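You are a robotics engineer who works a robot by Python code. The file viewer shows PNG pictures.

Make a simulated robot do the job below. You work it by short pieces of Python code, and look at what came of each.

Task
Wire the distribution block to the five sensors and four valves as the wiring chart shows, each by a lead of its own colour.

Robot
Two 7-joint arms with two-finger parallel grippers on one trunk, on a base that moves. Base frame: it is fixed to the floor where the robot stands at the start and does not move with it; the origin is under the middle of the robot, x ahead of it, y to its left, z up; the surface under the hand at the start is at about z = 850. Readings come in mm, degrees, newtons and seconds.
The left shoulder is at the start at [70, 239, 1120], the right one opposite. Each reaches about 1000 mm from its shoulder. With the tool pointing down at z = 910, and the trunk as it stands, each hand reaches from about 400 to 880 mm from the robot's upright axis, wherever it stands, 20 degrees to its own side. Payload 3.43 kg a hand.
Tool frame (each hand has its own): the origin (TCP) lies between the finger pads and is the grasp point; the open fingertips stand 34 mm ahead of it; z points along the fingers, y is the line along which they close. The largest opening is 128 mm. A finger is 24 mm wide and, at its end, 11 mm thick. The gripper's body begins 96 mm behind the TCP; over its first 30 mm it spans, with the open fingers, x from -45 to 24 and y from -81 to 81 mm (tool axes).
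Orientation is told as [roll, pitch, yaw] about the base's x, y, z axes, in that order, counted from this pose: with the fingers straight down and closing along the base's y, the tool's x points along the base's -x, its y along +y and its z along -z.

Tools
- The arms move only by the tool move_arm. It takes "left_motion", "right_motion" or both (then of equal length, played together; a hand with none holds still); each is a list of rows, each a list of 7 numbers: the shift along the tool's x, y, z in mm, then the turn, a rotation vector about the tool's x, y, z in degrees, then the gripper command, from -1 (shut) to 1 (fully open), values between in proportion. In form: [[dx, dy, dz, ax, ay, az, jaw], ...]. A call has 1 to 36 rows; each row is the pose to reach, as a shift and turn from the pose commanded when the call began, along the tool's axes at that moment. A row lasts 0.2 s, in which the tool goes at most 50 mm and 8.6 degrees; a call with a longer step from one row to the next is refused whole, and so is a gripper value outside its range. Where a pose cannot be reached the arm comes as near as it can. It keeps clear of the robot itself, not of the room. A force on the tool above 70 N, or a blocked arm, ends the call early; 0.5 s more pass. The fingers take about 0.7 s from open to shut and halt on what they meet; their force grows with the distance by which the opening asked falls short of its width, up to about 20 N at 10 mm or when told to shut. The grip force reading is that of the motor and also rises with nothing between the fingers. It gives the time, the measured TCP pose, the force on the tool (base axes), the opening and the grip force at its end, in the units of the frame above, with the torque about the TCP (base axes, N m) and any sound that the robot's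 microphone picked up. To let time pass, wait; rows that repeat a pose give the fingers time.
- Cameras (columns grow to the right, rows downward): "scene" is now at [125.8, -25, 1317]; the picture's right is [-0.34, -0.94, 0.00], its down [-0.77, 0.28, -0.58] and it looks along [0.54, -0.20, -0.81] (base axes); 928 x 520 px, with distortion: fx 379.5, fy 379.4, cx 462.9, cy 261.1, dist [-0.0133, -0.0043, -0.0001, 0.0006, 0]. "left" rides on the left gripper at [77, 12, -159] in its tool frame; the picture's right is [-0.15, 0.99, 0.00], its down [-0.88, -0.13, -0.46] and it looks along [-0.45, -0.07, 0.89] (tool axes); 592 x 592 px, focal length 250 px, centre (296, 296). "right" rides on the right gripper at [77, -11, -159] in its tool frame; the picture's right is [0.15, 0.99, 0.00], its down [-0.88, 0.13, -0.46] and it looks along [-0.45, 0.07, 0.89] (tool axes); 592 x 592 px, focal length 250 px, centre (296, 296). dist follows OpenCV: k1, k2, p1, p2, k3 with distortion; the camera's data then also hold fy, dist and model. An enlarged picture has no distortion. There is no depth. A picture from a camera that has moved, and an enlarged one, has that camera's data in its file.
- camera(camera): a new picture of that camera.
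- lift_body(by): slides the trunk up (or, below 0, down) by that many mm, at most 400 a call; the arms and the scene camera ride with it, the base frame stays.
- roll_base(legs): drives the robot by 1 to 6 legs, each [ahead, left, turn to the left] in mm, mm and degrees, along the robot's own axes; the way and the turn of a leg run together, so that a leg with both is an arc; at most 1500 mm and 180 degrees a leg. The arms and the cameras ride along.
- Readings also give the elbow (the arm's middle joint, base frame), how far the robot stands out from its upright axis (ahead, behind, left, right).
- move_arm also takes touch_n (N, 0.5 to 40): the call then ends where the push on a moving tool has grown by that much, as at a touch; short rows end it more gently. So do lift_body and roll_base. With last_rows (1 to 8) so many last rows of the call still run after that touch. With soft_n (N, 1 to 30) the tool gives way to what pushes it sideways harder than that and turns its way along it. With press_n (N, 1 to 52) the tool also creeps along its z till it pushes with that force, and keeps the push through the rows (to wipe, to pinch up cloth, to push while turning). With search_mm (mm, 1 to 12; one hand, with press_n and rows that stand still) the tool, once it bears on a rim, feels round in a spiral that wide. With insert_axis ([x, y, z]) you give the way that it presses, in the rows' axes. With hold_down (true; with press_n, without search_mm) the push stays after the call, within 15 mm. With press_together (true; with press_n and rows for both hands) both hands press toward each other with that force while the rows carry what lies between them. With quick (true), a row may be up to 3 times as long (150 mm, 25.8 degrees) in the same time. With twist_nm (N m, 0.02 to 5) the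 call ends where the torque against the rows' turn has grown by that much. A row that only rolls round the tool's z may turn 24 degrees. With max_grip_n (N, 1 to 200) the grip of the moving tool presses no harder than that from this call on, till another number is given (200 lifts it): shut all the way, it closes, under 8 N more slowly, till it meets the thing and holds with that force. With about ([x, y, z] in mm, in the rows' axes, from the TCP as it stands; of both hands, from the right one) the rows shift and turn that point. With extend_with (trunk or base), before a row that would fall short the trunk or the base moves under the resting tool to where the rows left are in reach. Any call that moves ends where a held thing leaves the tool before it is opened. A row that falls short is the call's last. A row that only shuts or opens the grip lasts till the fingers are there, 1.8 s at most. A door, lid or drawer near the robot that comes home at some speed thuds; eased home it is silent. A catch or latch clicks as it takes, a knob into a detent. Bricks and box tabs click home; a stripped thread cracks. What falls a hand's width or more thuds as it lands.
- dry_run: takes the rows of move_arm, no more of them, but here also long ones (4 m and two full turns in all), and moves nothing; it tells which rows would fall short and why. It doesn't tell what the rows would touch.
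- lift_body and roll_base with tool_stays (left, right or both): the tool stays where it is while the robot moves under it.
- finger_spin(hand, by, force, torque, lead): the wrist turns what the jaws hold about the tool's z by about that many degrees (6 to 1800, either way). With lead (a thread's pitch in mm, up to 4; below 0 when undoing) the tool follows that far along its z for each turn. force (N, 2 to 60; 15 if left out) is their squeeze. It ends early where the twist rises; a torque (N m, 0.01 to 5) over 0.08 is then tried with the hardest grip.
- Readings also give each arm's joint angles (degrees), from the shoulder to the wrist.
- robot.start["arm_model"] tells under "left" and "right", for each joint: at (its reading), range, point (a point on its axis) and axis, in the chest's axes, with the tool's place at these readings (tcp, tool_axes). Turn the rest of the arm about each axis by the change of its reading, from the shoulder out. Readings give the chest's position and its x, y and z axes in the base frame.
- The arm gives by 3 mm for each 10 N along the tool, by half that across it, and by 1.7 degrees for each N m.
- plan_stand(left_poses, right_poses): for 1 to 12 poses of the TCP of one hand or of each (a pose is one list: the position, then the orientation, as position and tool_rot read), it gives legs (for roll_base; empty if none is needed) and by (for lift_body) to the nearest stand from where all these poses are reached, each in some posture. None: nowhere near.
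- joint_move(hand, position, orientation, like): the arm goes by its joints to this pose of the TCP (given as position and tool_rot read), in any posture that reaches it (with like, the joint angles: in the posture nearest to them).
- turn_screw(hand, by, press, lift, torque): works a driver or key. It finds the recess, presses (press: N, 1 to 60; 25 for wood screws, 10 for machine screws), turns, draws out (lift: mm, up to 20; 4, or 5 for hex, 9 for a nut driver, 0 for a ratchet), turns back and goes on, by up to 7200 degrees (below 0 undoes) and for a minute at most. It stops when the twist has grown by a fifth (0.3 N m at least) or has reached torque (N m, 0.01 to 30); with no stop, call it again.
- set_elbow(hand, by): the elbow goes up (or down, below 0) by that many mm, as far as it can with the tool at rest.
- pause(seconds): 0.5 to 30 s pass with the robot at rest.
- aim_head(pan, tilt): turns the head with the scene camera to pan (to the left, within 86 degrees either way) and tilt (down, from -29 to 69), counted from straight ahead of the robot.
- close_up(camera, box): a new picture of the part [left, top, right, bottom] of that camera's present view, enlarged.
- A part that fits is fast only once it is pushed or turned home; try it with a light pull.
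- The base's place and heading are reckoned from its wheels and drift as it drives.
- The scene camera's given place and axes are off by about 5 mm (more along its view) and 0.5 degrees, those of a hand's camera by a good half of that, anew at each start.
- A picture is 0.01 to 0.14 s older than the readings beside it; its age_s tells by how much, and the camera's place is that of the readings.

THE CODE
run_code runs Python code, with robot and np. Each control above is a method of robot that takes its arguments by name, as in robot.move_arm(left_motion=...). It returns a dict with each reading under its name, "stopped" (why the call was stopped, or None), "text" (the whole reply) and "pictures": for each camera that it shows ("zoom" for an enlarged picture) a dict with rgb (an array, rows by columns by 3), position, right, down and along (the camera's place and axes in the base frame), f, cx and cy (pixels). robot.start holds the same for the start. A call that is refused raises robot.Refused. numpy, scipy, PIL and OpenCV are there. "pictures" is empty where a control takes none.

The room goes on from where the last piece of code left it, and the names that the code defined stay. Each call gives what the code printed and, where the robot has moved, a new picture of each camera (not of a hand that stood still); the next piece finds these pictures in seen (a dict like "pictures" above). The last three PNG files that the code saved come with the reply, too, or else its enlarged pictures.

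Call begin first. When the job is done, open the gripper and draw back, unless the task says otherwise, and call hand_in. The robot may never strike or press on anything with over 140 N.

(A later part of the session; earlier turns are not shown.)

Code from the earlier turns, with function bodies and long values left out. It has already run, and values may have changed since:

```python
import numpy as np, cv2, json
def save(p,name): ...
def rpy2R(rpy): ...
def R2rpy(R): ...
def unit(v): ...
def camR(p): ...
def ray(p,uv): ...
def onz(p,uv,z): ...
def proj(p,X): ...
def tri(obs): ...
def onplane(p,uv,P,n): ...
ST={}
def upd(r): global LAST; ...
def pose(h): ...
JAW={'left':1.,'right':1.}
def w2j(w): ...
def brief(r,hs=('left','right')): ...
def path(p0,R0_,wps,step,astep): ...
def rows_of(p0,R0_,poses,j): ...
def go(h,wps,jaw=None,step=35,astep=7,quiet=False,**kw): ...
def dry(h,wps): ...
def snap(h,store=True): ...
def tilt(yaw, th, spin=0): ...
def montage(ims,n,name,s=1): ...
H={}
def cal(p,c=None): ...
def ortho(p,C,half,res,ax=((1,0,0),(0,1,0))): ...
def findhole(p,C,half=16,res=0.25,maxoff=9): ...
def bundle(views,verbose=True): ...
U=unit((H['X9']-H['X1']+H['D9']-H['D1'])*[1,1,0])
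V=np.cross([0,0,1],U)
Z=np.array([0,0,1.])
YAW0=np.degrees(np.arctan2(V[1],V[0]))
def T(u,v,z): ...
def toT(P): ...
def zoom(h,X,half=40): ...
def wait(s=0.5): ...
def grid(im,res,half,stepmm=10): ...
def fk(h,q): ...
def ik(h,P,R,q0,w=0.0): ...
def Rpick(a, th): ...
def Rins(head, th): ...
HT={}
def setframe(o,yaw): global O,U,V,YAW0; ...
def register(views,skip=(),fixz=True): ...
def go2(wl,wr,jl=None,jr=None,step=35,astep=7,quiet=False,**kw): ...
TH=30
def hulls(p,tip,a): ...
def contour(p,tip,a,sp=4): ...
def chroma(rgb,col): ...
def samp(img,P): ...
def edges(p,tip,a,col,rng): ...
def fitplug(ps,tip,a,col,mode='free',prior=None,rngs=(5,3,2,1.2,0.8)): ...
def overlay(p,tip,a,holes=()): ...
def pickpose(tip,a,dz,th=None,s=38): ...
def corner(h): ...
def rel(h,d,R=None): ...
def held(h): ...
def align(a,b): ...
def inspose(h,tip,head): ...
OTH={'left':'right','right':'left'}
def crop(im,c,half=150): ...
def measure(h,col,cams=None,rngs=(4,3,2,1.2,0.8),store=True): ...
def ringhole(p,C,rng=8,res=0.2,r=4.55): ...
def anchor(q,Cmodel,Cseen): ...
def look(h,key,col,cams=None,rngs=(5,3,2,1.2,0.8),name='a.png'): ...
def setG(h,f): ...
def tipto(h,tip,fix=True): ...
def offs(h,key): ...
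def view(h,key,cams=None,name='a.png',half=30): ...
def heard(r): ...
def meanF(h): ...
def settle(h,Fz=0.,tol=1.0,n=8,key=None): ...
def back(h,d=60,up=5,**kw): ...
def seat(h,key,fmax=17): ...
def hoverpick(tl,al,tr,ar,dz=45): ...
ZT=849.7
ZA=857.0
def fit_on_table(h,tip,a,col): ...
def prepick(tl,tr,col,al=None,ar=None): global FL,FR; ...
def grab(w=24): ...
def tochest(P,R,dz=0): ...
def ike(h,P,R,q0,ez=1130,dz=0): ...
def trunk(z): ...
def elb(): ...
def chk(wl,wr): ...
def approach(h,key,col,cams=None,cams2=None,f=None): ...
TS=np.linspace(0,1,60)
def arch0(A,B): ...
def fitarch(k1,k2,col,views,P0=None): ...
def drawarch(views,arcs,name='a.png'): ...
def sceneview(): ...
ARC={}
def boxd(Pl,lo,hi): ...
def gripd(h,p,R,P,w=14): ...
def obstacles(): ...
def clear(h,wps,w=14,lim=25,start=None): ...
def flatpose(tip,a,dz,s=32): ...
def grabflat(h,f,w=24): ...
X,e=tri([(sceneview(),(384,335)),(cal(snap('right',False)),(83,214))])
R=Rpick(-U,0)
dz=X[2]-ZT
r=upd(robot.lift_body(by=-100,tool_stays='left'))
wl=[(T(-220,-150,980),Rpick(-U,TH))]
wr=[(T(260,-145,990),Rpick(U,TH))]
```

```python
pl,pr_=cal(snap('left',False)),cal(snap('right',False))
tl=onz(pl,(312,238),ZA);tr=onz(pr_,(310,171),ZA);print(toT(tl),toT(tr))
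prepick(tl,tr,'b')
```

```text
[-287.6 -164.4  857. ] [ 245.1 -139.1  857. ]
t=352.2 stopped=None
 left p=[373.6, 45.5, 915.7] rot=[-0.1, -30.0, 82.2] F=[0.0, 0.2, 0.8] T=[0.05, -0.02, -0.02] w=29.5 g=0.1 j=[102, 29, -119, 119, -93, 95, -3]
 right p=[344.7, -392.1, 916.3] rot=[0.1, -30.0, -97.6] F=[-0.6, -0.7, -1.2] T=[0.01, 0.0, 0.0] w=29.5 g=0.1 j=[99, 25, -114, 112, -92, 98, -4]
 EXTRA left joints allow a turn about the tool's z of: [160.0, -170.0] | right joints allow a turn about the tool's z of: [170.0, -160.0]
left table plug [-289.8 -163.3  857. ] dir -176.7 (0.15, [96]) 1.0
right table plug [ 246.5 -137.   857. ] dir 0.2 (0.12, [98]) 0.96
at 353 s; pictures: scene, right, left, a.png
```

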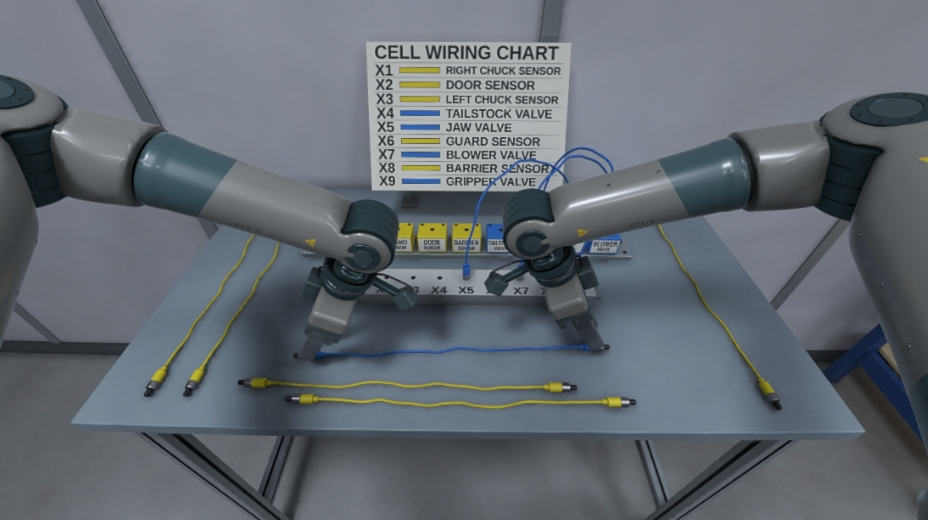

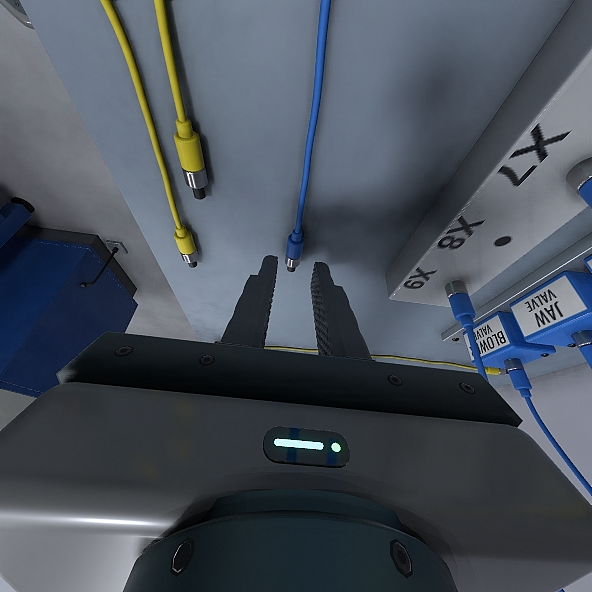

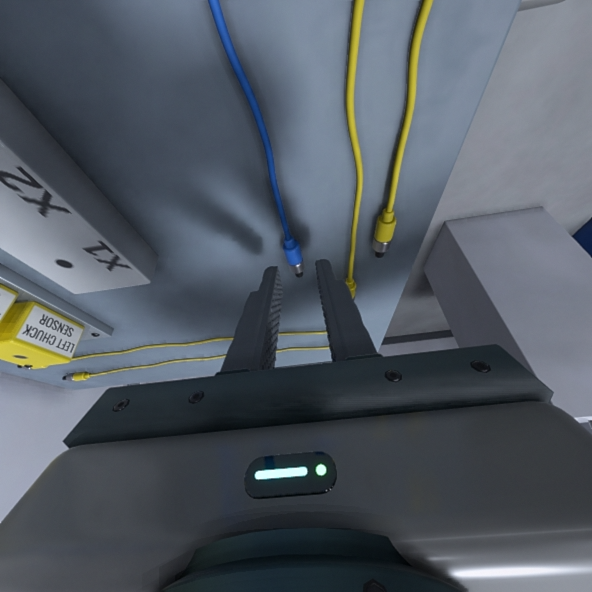

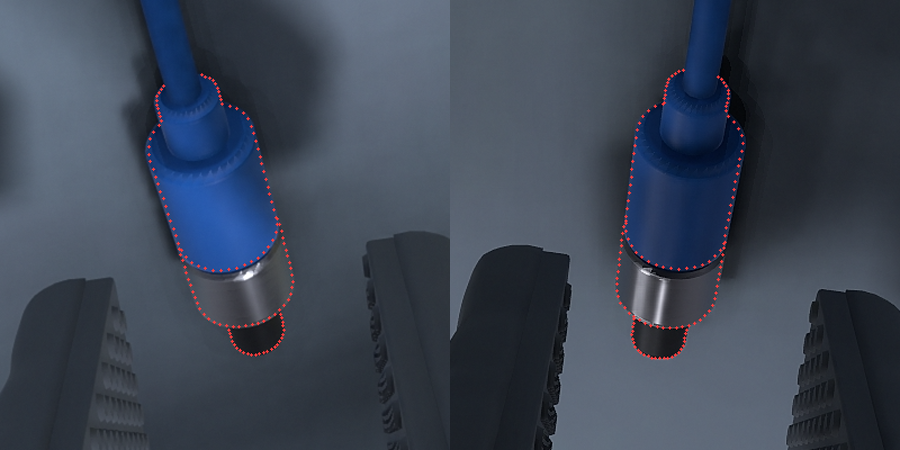

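```python
def liftturn(ltip,lh,rtip,rh,du=0,dv=0):
    go2([rel('left',[0,0,12]+1*U),rel('left',[0,0,50]+4*U),rel('left',[0,0,135]+(15+du)*U+dv*V)],[rel('right',[0,0,12]-1*U),rel('right',[0,0,50]-4*U),rel('right',[0,0,135]+(-15+du)*U+dv*V)],step=20,quiet=True)
    wl=inspose('left',ltip,lh);wr=inspose('right',rtip,rh)
    clear('left',wl);clear('right',wr)
    if not chk(wl,wr): return False
    go2(wl,wr,astep=5,quiet=True);wait();elb();return not LAST['stopped']
if grab() and liftturn(T(-130,-90,1010),-80,T(140,-110,1010),50):
    wl=[inspose('left',T(-100,60,1000),-82),inspose('left',T(-60,122,950),-82),inspose('left',T(10,123,933),-82)]
    wr=[inspose('right',T(110,-90,1090),48),inspose('right',T(90,-60,1110),45),inspose('right',T(120,-60,1100),48)]
    clear('left',wl);clear('right',wr)
    if chk(wl,wr):
        go2(wl,wr,step=20,quiet=True)
        go2(inspose('left',H['D6']+22*Z,-82),inspose('right',T(150,-60,1090),54),step=8,touch_n=5);wait()
        f=look('left','D6','b')
```

```text
left touch [-251.7 -159.5  849.8]
right touch [ 208.1 -138.7  851. ]
widths 13.5 13.3
clear left {}
clear right {}
elbows [-601.8 -370.6 1171.3] [ 625.1 -408.9 1188. ]
clear left {}
clear right {}
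t=377.5 stopped=None
 left p=[618.5, -273.8, 975.2] rot=[0.2, 60.2, 90.1] F=[-0.5, -0.1, -0.6] T=[0.01, 0.01, -0.01] w=13.5 g=19.6 j=[78, 18, -81, 58, -51, 49, -65]
 right p=[409.4, -374.0, 1136.1] rot=[0.4, 60.1, -133.0] F=[-0.5, 0.0, -0.1] T=[-0.04, -0.01, -0.01] w=13.3 g=20.1 j=[96, 66, -87, 126, -94, 35, 12]
 EXTRA left joints allow a turn about the tool's z of: [110.0, -280.0] | right joints allow a turn about the tool's z of: [160.0, -180.0]
left D6 [('left', [-2.3, 0.4], 1.0), ('right', [-2.2, 2.6], 0.96), ('scene', [3.6, 6.3], 1.0)] 
   off uvz [-0.4 -0.4 21.8] tilt uv [-0.9 -0.3] (0.13, [67, 73, 68]) in tool [-25.4   0.3  47.4]
at 378 s; pictures: scene, right, left, a.png
```

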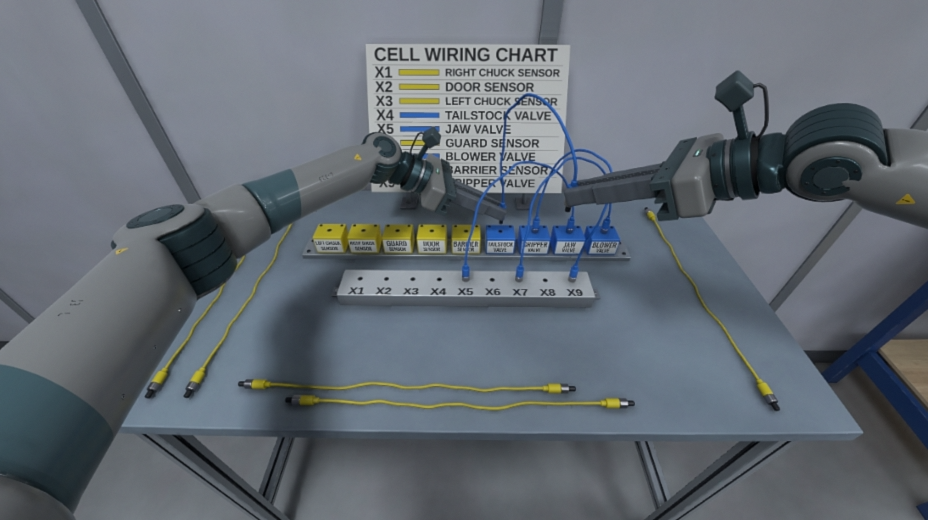

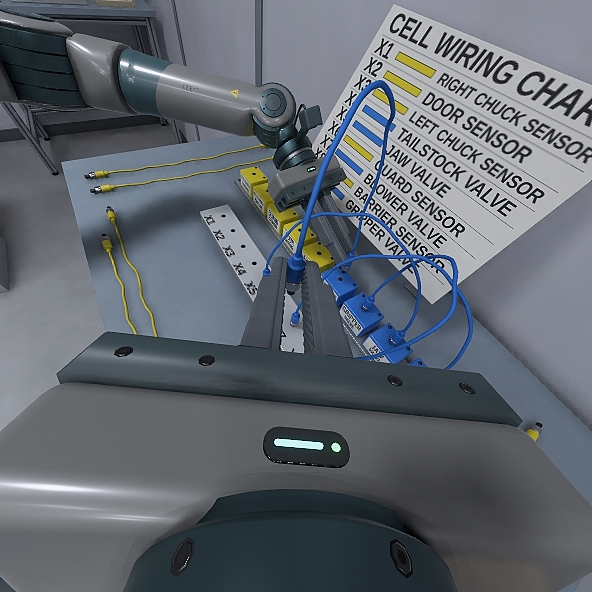

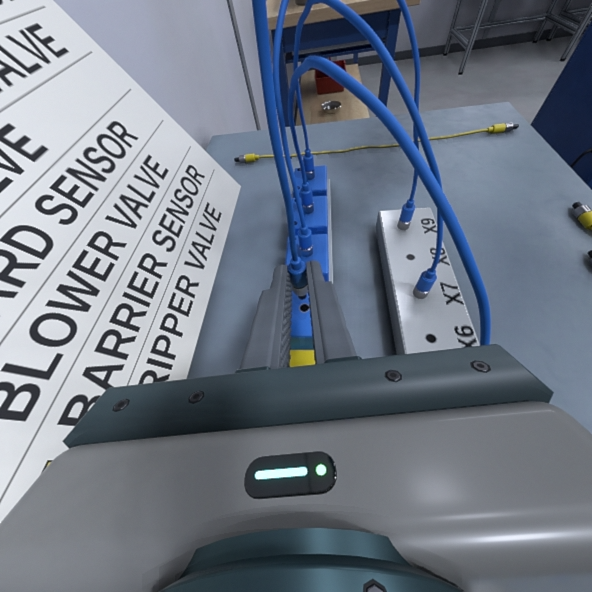

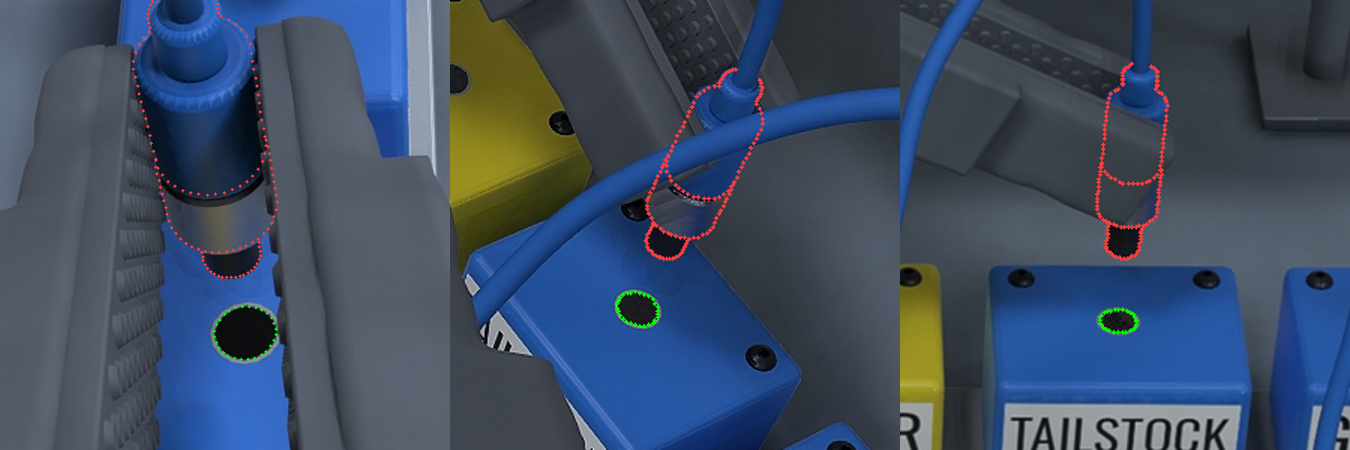

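```python
ANCH={('D6','right'):-2.2*U+2.6*V,('D6','scene'):3.6*U+6.3*V}
def look(h,key,col,cams=None,rngs=(5,3,2,1.2,0.8),name='a.png',reuse=False):
    t,a=held(h);cams=cams or [h,OTH[h],'scene'];qs=[];info=[];allq=[]
    for c in cams:
        q=cal(zoom(c,(t-26*a)*0.6+H[key]*0.4,50 if c!='scene' else 44))
        if reuse and (key,c) in ANCH:
            Cs,s=ringhole(q,H[key]+ANCH[key,c],rng=2.6)
            if s<0.6: Cs,s=H[key]+ANCH[key,c],0.61
        else:
            Cs,s=ringhole(q,H[key]+(4*U+4.5*V if c=='scene' else 0),rng=8)
            if s>0.6: ANCH[key,c]=Cs-H[key]
        info.append((c,np.round(toT(Cs)-HT[key],1)[:2].tolist(),round(s,2)))
        if s>0.6: q=anchor(q,H[key],Cs);qs.append(q)
        allq.append(q)
    f=fitplug(qs,t,a,col,rngs=rngs)
    off=f[0]-H[key];p,R=pose(h)
    print(h,key,info,'\n   off uvz',np.array([off@U,off@V,off[2]]),'tilt uv',np.degrees([f[1]@U,f[1]@V]),f[2],'in tool',R.T@(f[0]-p))
    montage([crop(overlay(q,f[0],f[1],[H[key]]),proj(q,(f[0]-20*f[1])*0.7+H[key]*0.3),200 if q['hand']==h else 150) for q in allq],3,name)
    return f[0],f[1]
def approach(h,key,col,cams=None,cams2=None,f=None):
    if f is None: f=look(h,key,col,cams=cams,name='a.png')
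    setG(h,f);o=offs(h,key)
    if np.linalg.norm(o[:2])>6 or not 14<o[2]<30 or f[1][2]>-np.cos(np.radians(7)): print('CHECK FIT');return False
    go(h,tipto(h,H[key]+4.5*Z),step=6,quiet=True);wait()
    if cams2==[]:
        setG(h,(H[key]+4.5*Z,-Z));return True
    f=look(h,key,col,cams=cams2 or [OTH[h],'scene'],rngs=(2,1.2,0.8),name='a.png',reuse=True);setG(h,f)
    return np.linalg.norm(offs(h,key)[:2])<1.5
def slideback(h='left',d=190):
    p,R=pose(h);b=-unit(R[:,2]*[1,1,0]);b=unit(b-U) if h=='left' else b
    return go(h,[(p+40*b+12*Z,R),(p+d*b+30*Z,R)],step=8,touch_n=5,quiet=True)
ok=approach('left','D6','b',f=f) and seat('left','D6')
print(ok)
view('left','D6',name='b.png')
if ok: slideback(d=230);wait()
```

```text
left D6 [('right', [-2.2, 2.5], 0.73), ('scene', [3.6, 6.2], 0.83)] 
   off uvz [-0.1  0.2  4.1] tilt uv [-0.4 -0.5] (0.12, [48, 64]) in tool [-25.6   1.2  47.3]
t=383.4 stopped=stopped in row 17 (left hand): the force on the tool changed by as much as was asked; the commanded pose now lies on the row's line, as far along as the tool got
 left p=[619.0, -273.3, 946.3] rot=[-0.1, 61.1, 90.0] F=[2.3, -0.2, 1.3] T=[-0.07, -0.09, 0.06] w=13.5 g=20.2 j=[74, 18, -80, 57, -51, 49, -68]
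 EXTRA left joints allow a turn about the tool's z of: [110.0, -280.0] | stopped in row 17 (left hand): the force on the tool changed by as much as was asked; the commanded pose now lies on the row's line, as far along as the tool got
 depth [-0.3 -0.8 -6.9]
   [-0.4 -1.  -7.1] [1.4, -0.5, 4.1] []
   [ 0.8 -0.7 -7. ] [-1.3, 1.6, 7.6] []
   [ 0.7 -0.9 -6.8] [0.1, 0.3, 11.2] []
   [ 0.6 -0.8 -7.3] [1.3, 1.2, 11.8] []
   [  0.1  -2.2 -12.1] [0.9, -0.5, 9.1] ['heard: snap']
 settle left F [-1.4 -0.8 -4. ] off [  1.2  -1.1 -11.6] 2
 settle left F [ 1.5 -0.9  1.5] off [  1.3  -1.2 -11.5] 2
True
at 407 s; pictures: scene, left, a.png, b.png
```

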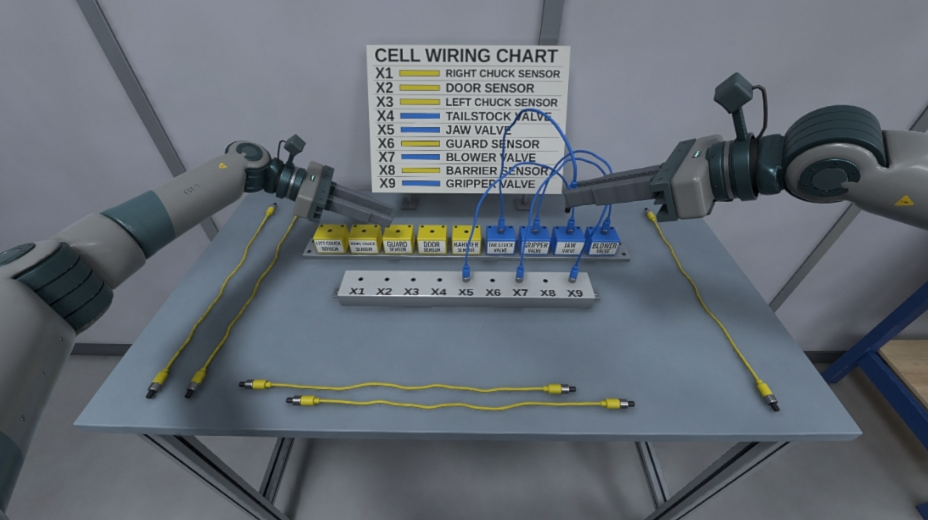

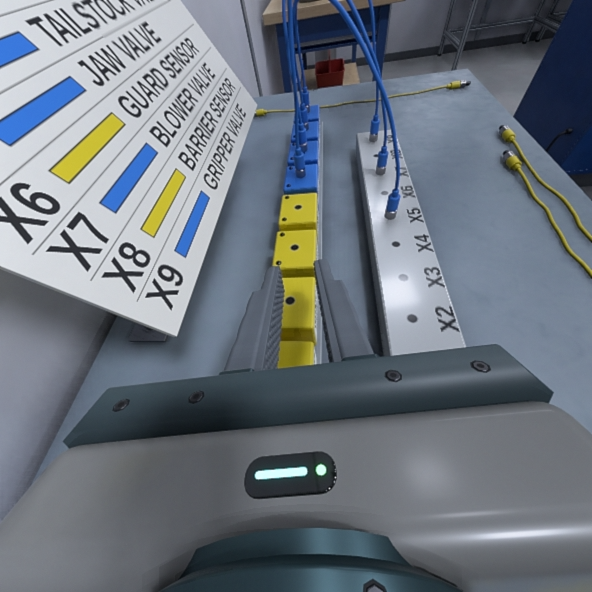

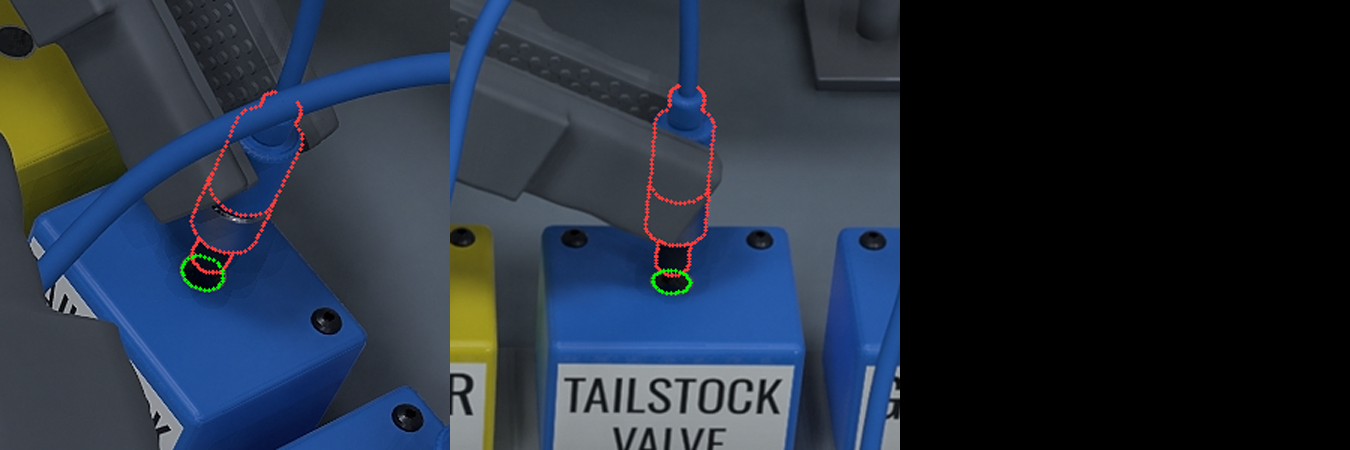

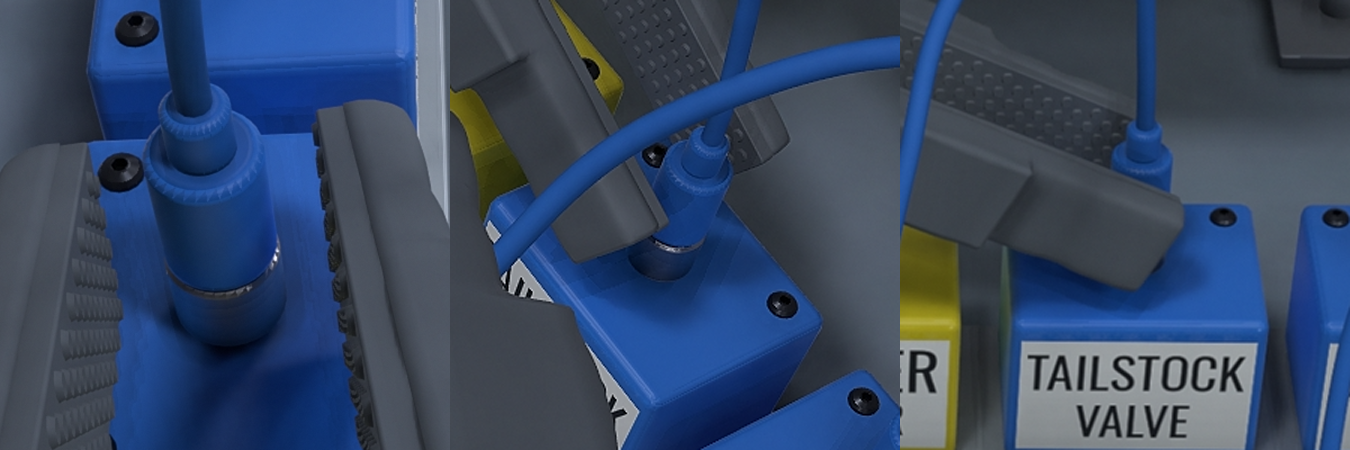

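```python
wr=[inspose('right',T(30,-60,1090),40),inspose('right',T(-55,-20,1040),30)]
clear('right',wr);print(dry('right',wr))
go('right',wr,step=15);trunk(1125);elb()
wr=inspose('right',H['X4']+22*Z,30)
clear('right',wr);print(dry('right',wr))
go('right',wr,step=12);wait();elb()
f=look('right','X4','b')
```

```text
clear right {}
every row is in reach
t=411.4 stopped=None
 right p=[470.1, -167.6, 1084.9] rot=[0.6, 59.8, -156.9] F=[-0.6, 0.5, 0.1] T=[-0.02, 0.01, -0.02] w=13.2 g=20.5 j=[87, 27, -86, 126, -148, 75, 76]
 EXTRA right joints allow a turn about the tool's z of: [150.0, -310.0]
trunk None [-150.4, -121.9, 1125.1]
elbows [-487.5 -252.3 1072.8] [ 399.5 -202.8 1165.1]
clear right {('L5', 'fing'): (19, 0.9)}
every row is in reach
t=416.2 stopped=None
 right p=[487.4, -173.0, 949.2] rot=[-0.4, 59.9, -158.2] F=[-0.5, -0.8, 0.1] T=[0.01, 0.02, -0.01] w=13.2 g=20.0 j=[80, 27, -88, 122, -156, 70, 76]
 EXTRA right joints allow a turn about the tool's z of: [140.0, -290.0]
elbows [-484.9 -254.3 1074.7] [ 403.3 -207.6 1063.1]
right X4 [('right', [-0.1, 1.5], 0.97), ('left', [-2.7, 0.8], 0.97), ('scene', [-2.9, -3.9], 0.19)] 
   off uvz [-0.8 -0.4 19.8] tilt uv [-0.5 -0.2] (0.09, [88, 87]) in tool [-25.5  -0.9  49.2]
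at 417 s; pictures: scene, right, a.png
```

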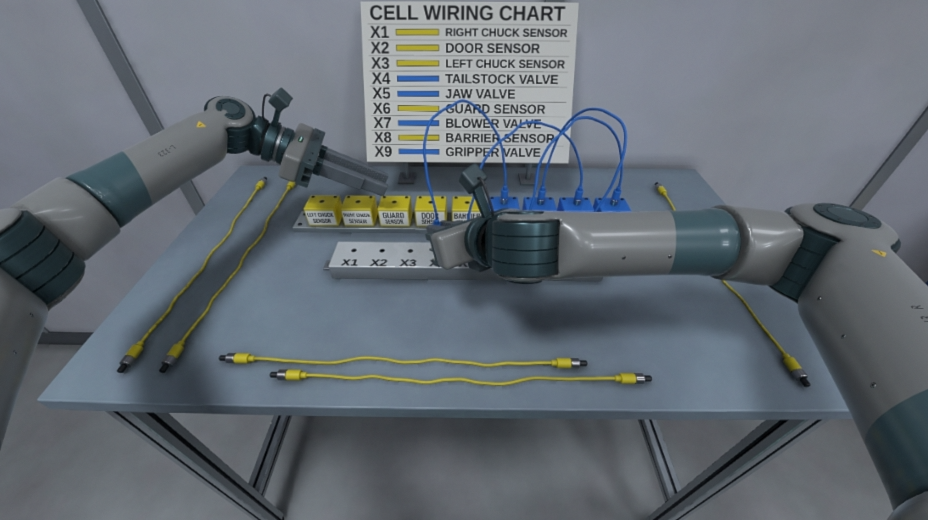

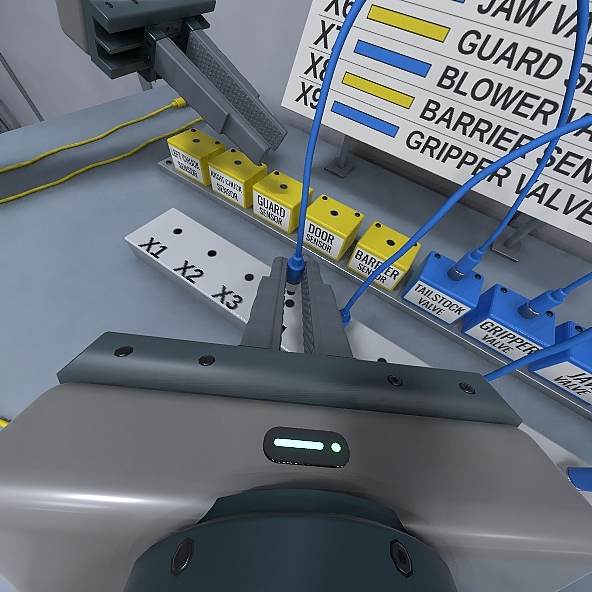

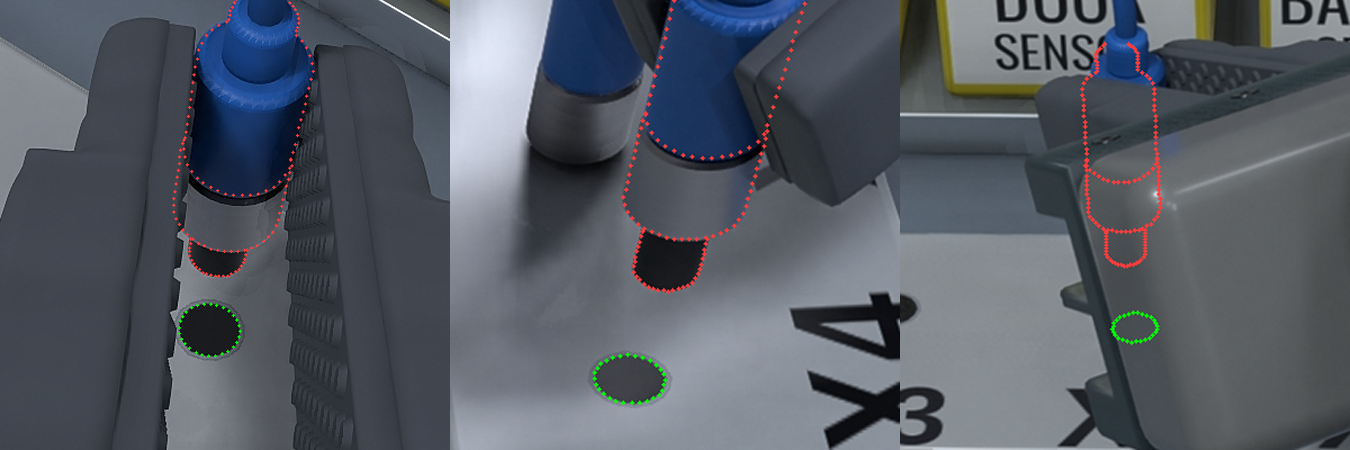

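```python
def seat(h,key,fmax=17,wopen=23):
    p0,Q0=pose(h);ps=path(p0,Q0,[tipto(h,H[key]-13*Z,fix=False)],1,7)
    r=upd(robot.move_arm(**{h+'_motion':rows_of(p0,Q0,ps,JAW[h])},touch_n=6));o=offs(h,key);print(' depth',o)
    snapd=bool(heard(r))
    if o[2]>-4.5: print('NOT IN HOLE');return False
    for i in range(14):
        if snapd: break
        F=np.array(ST[h+'_force']);d=np.r_[np.clip(F[:2]*0.15,-0.5,0.5),-2.5 if F[2]<8 else -1.5]
        r=go(h,rel(h,d),step=0.9,quiet=True)
        snapd=any('snap' in s or 'click' in s for s in heard(r))
        if r['stopped'] or r[h+'_force'][2]>fmax: break
    print('  ',offs(h,key),r[h+'_force'],heard(r))
    if not snapd: print('NO SNAP');return False
    F=meanF(h)
    if F[2]<7: settle(h,8,tol=2,n=3,key=key)
    settle(h,-3,tol=1.2,key=key);o=offs(h,key)
    if o[2]>-10.0: print('CAME UP');return False
    settle(h,0,tol=1.5,n=3,key=key)
    go(h,rel(h,[0,0,0]),jaw=w2j(wopen),quiet=True);wait()
    return True
def refit(new=()):
    wait();vs=[cal(snap('left',False)),cal(snap('right',False)),sceneview()]
    for k,(a,b,c) in LEADS.items():
        if k in ARC or k in new: ARC[k]=fitarch(a,b,c,vs,ARC.get(k))
    drawarch(vs,ARC.values(),'c.png')
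    for k in new: print(k,[np.round(toT(p)).astype(int).tolist() for p in ARC[k][::6]])
LEADS={'L1':('X1','D2','y'),'L2':('X2','D4','y'),'L3':('X3','D1','y'),'L4':('X4','D6','b'),'L5':('X5','D8','b'),'L6':('X6','D3','y'),'L7':('X7','D9','b'),'L8':('X8','D5','y'),'L9':('X9','D7','b')}
ok=approach('right','X4','b',f=f,cams2=[]) and seat('right','X4')
print(ok);elb()
view('right','X4',cams=['right','left'],name='b.png')
if ok:
    back('right',70,20);trunk(1200);refit(['L4'])
```

```text
depth [ 0.3  0.8 -6.5]
   [  0.3   0.5 -10.8] [1.3, 0.5, 9.0] ['heard: snap']
 settle right F [ 0.1  0.6 -2.5] off [ -0.9  -1.  -11.5] 1
 settle right F [-0.   1.1 -2. ] off [ -0.8  -0.9 -11.5] 2
True
elbows [-486.3 -251.6 1075.8] [ 403.  -214.1 1035.3]
trunk None [-150.9, -123.3, 1187.3]
L4 [[-52, 0, 923], [-59, 7, 964], [-73, 22, 1006], [-77, 40, 1045], [-62, 63, 1081], [-32, 95, 1099], [5, 111, 1092], [39, 108, 1062], [59, 113, 1024], [70, 120, 982]]
at 439 s; pictures: scene, right, b.png, c.png
```

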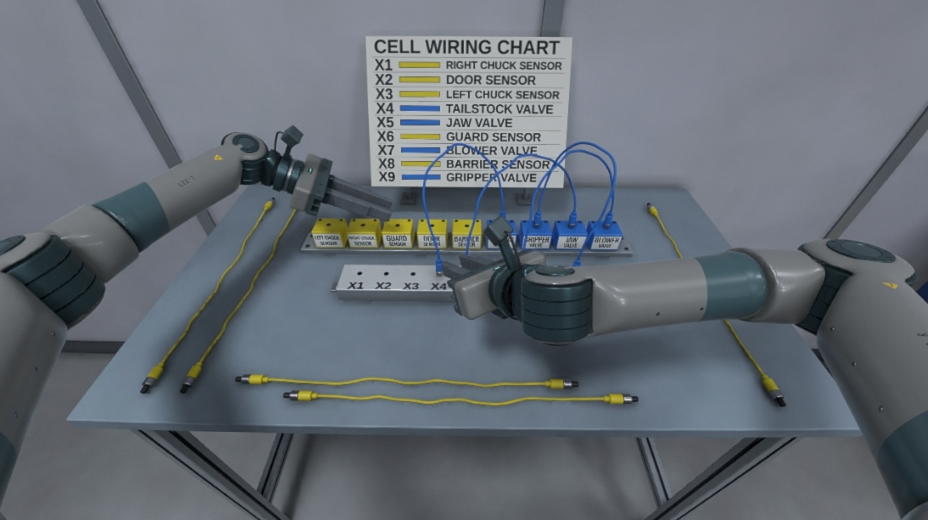

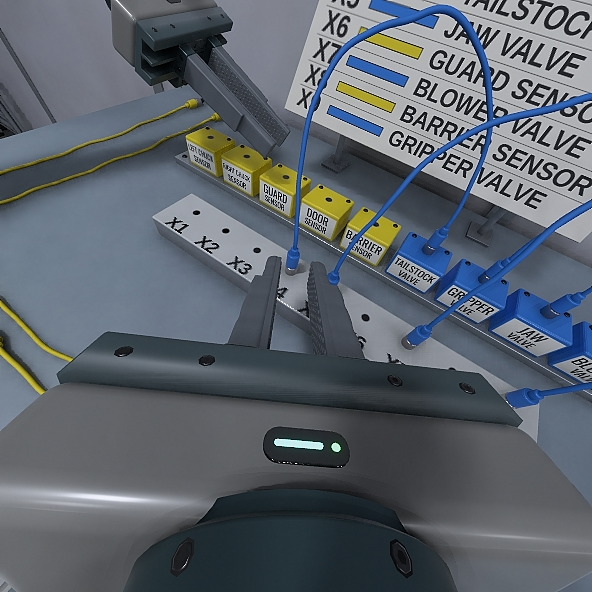

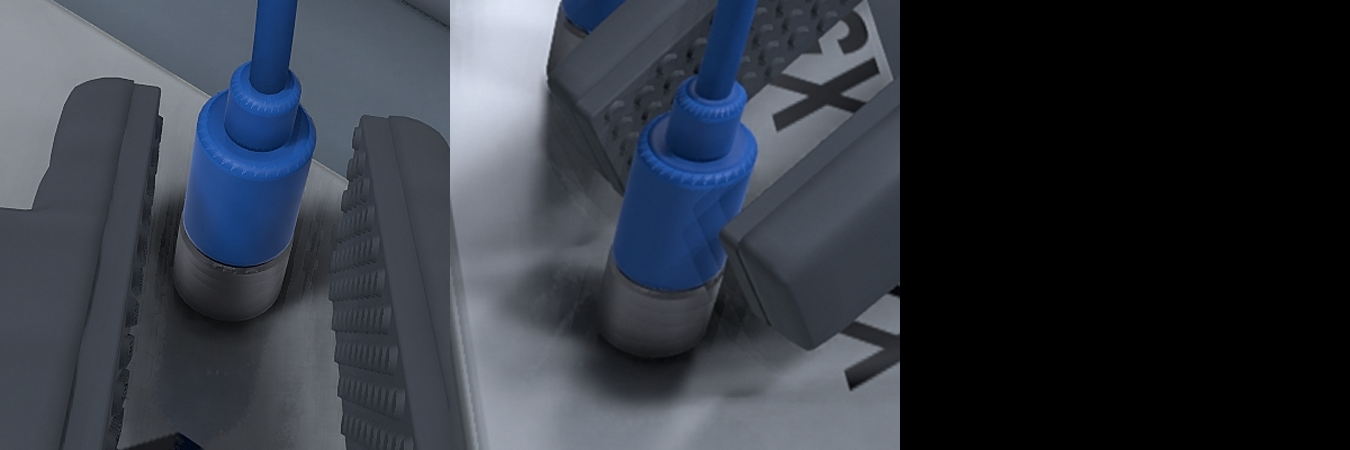

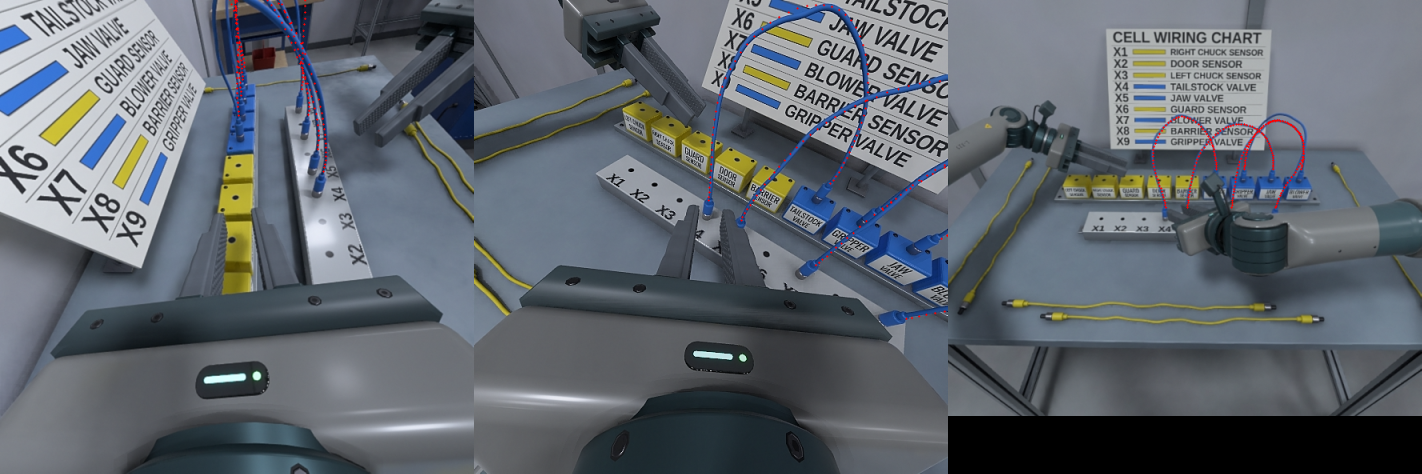

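```python
ARC['L9']=np.array([T(*p) for p in [[208,0,923],[213,3,965],[231,11,1008],[242,21,1051],[233,33,1090],[221,72,1111],[202,111,1102],[176,129,1069],[158,131,1028],[149,125,984],[148,122,948]]])
ARC['L9']=np.stack([np.interp(TS,np.linspace(0,1,11),ARC['L9'][:,i]) for i in range(3)],1)
wl=[(T(-250,0,1020),pose('left')[1]),(T(-310,-200,990),Rpick(-U,TH))]
wr=[(T(60,-110,1000),Rins(YAW0+50,TH)),(T(150,-205,990),Rpick(U,TH))]
clear('left',wl,30);clear('right',wr,30)
if chk(wl,wr):
    go2(wl,wr,astep=6);elb();trunk(1200)
    prepick(T(-365,-213,ZA),T(175,-217,ZA),'y')
```

```text
clear left {}
clear right {}
t=444.1 stopped=None
 left p=[350.6, 120.3, 990.2] rot=[0.0, -30.0, 82.3] F=[-0.1, 0.5, -0.3] T=[0.0, -0.01, 0.02] w=26.5 g=0.1 j=[108, 42, -112, 128, -89, 104, -7]
 right p=[286.0, -333.4, 991.2] rot=[-0.3, -29.9, -97.7] F=[0.8, 0.2, -0.1] T=[0.01, -0.03, 0.02] w=23.4 g=0.0 j=[116, 16, -119, 121, -75, 90, 4]
 EXTRA left joints allow a turn about the tool's z of: [160.0, -180.0] | right joints allow a turn about the tool's z of: [180.0, -180.0]
elbows [-508.7 -282.2 1287.1] [ 329.5 -217.8 1358.3]
t=445.4 stopped=None
 left p=[338.6, 129.2, 916.0] rot=[0.1, -30.0, 82.3] F=[1.0, -0.1, -1.1] T=[0.03, 0.01, -0.01] w=29.6 g=0.0 j=[104, 41, -121, 130, -98, 97, -3]
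 right p=[274.4, -309.4, 915.6] rot=[-0.3, -30.3, -97.7] F=[-0.4, -0.9, 0.5] T=[0.0, 0.01, 0.01] w=30.5 g=0.0 j=[108, 11, -123, 120, -81, 85, 11]
 EXTRA left joints allow a turn about the tool's z of: [170.0, -180.0] | right joints allow a turn about the tool's z of: [170.0, -180.0]
left table plug [-365.5 -215.4  857. ] dir 179.8 (0.14, [96]) 0.99
right table plug [ 175.6 -214.8  857. ] dir -0.2 (0.14, [97]) 0.94
at 446 s; pictures: scene, right, left, a.png
```

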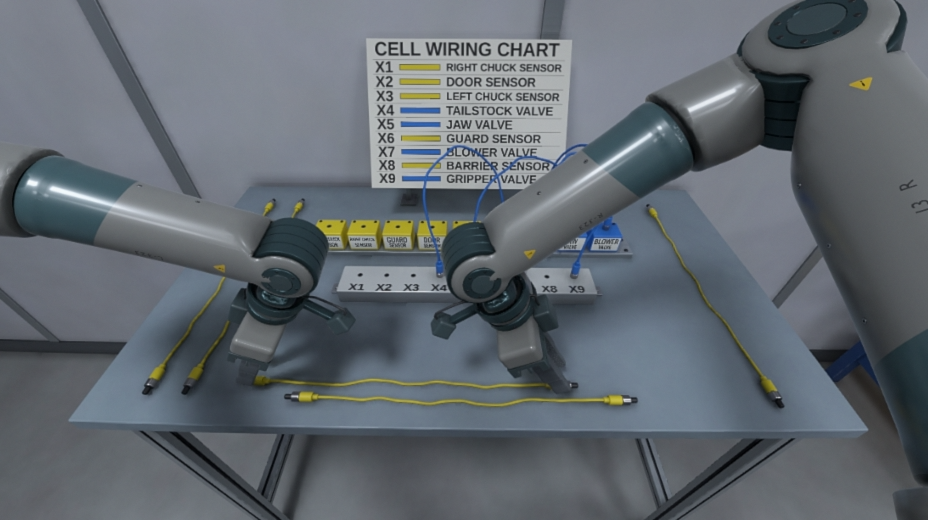

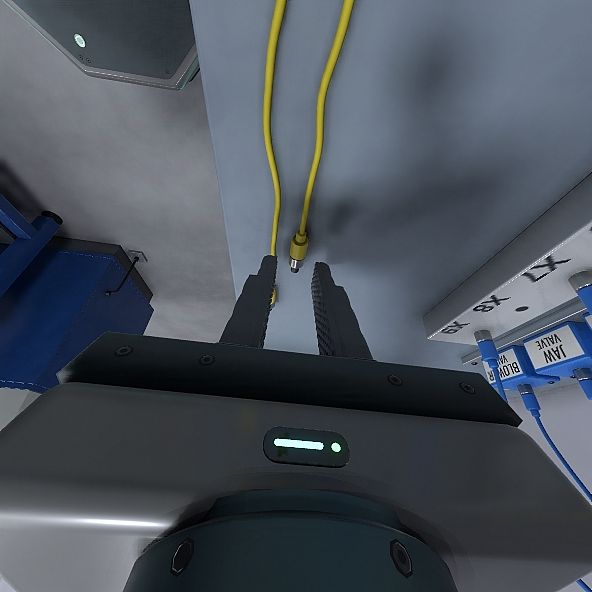

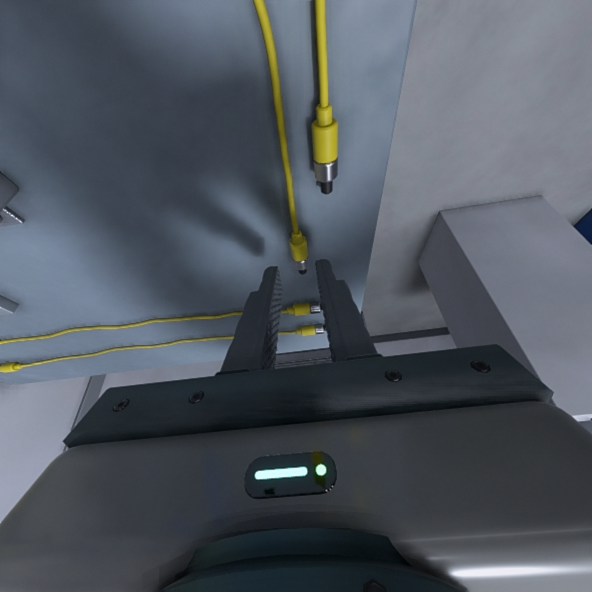

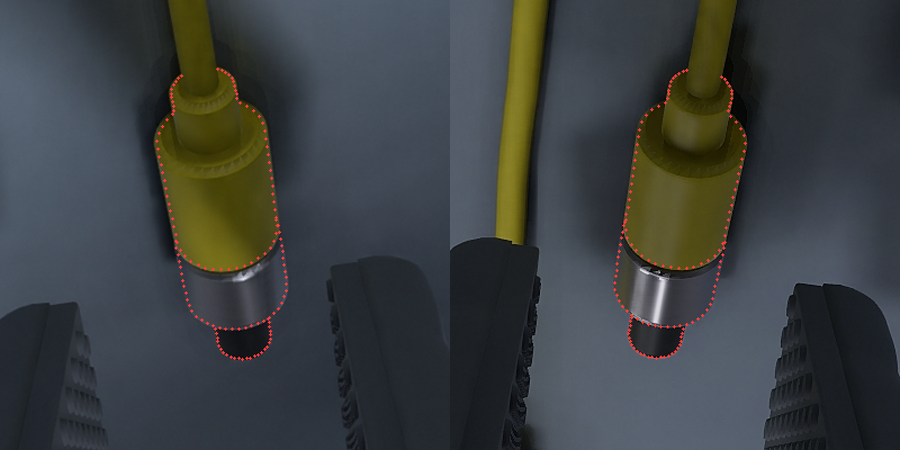

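```python
FR=(FR[0]+0.5*V,FR[1],FR[2])
if grab(w=21) and liftturn(T(-150,-90,1010),-80,T(120,-110,1010),50,du=30,dv=50):
    print('ok')
```

```text
left touch [-325.1 -215.3  849.3]
right touch [ 137.4 -212.9  849.7]
widths 13.2 13.5
clear left {}
clear right {}
elbows [-609.1 -383.1 1178. ] [ 613.3 -388.2 1209.8]
ok
at 462 s; pictures: scene, right, left
```

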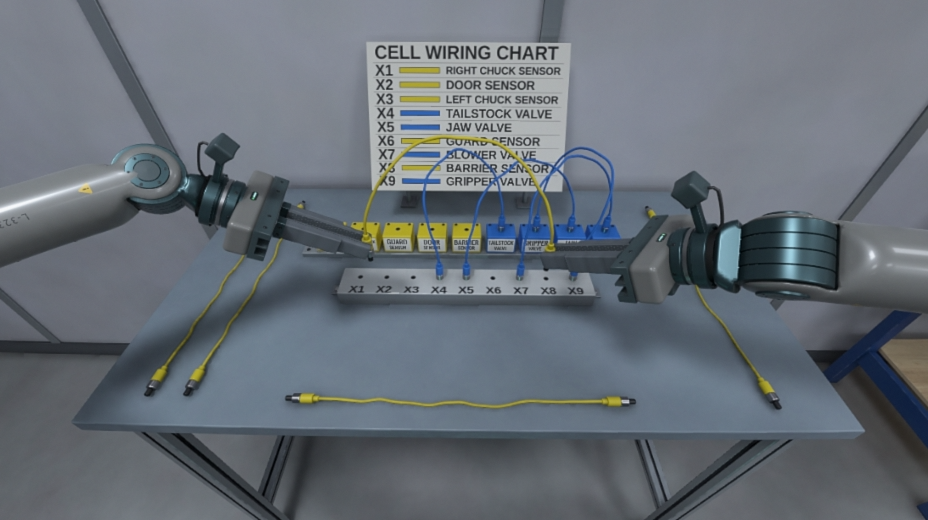

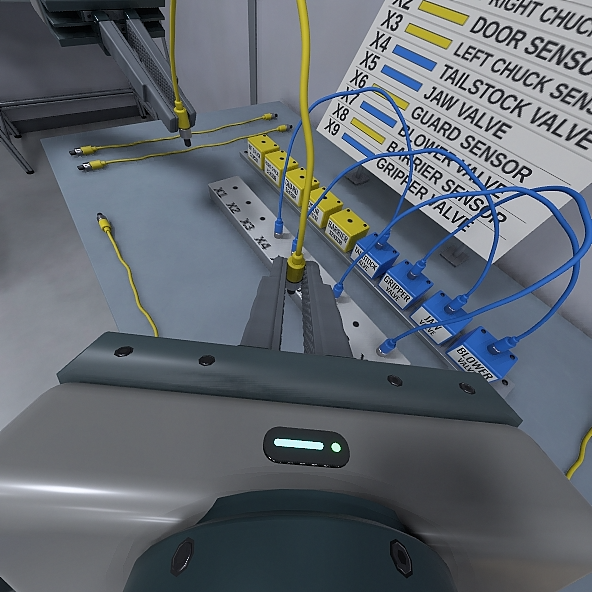

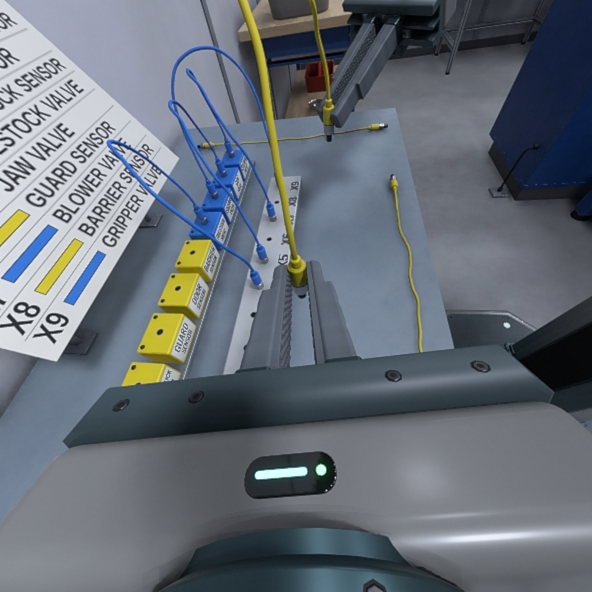

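```python
wl=[inspose('left',T(-175,60,1000),-82),inspose('left',T(-140,126,955),-82),inspose('left',T(-70,126,933),-82)]
wr=[inspose('right',T(60,-80,1110),48),inspose('right',T(25,-45,1130),45),inspose('right',T(45,-45,1125),48)]
clear('left',wl);clear('right',wr)
if chk(wl,wr):
    go2(wl,wr,step=20,quiet=True)
    go2(inspose('left',H['D5']+22*Z,-82),inspose('right',T(80,-55,1105),56),step=8,touch_n=5);wait()
    f=look('left','D5','y')
```

```text
clear left {}
clear right {}
t=470.1 stopped=None
 left p=[627.5, -201.5, 974.0] rot=[0.0, 60.0, 90.6] F=[0.2, 0.3, 0.1] T=[-0.01, 0.02, -0.02] w=13.2 g=20.3 j=[78, 26, -84, 61, -46, 51, -69]
 right p=[422.7, -307.0, 1150.1] rot=[-0.1, 59.9, -131.7] F=[-1.5, -0.8, 0.1] T=[-0.02, 0.01, 0.01] w=13.5 g=19.4 j=[107, 56, -100, 126, -101, 31, 25]
 EXTRA left joints allow a turn about the tool's z of: [110.0, -280.0] | right joints allow a turn about the tool's z of: [150.0, -270.0]
left D5 [('left', [-2.8, 0.7], 1.0), ('right', [-1.1, 2.3], 0.96), ('scene', [2.6, 6.9], 1.0)] 
   off uvz [-0.1 -0.4 22.4] tilt uv [-1.   0.1] (0.13, [83, 70, 69]) in tool [-23.9  -0.2  45.9]
at 471 s; pictures: scene, right, left, a.png
```

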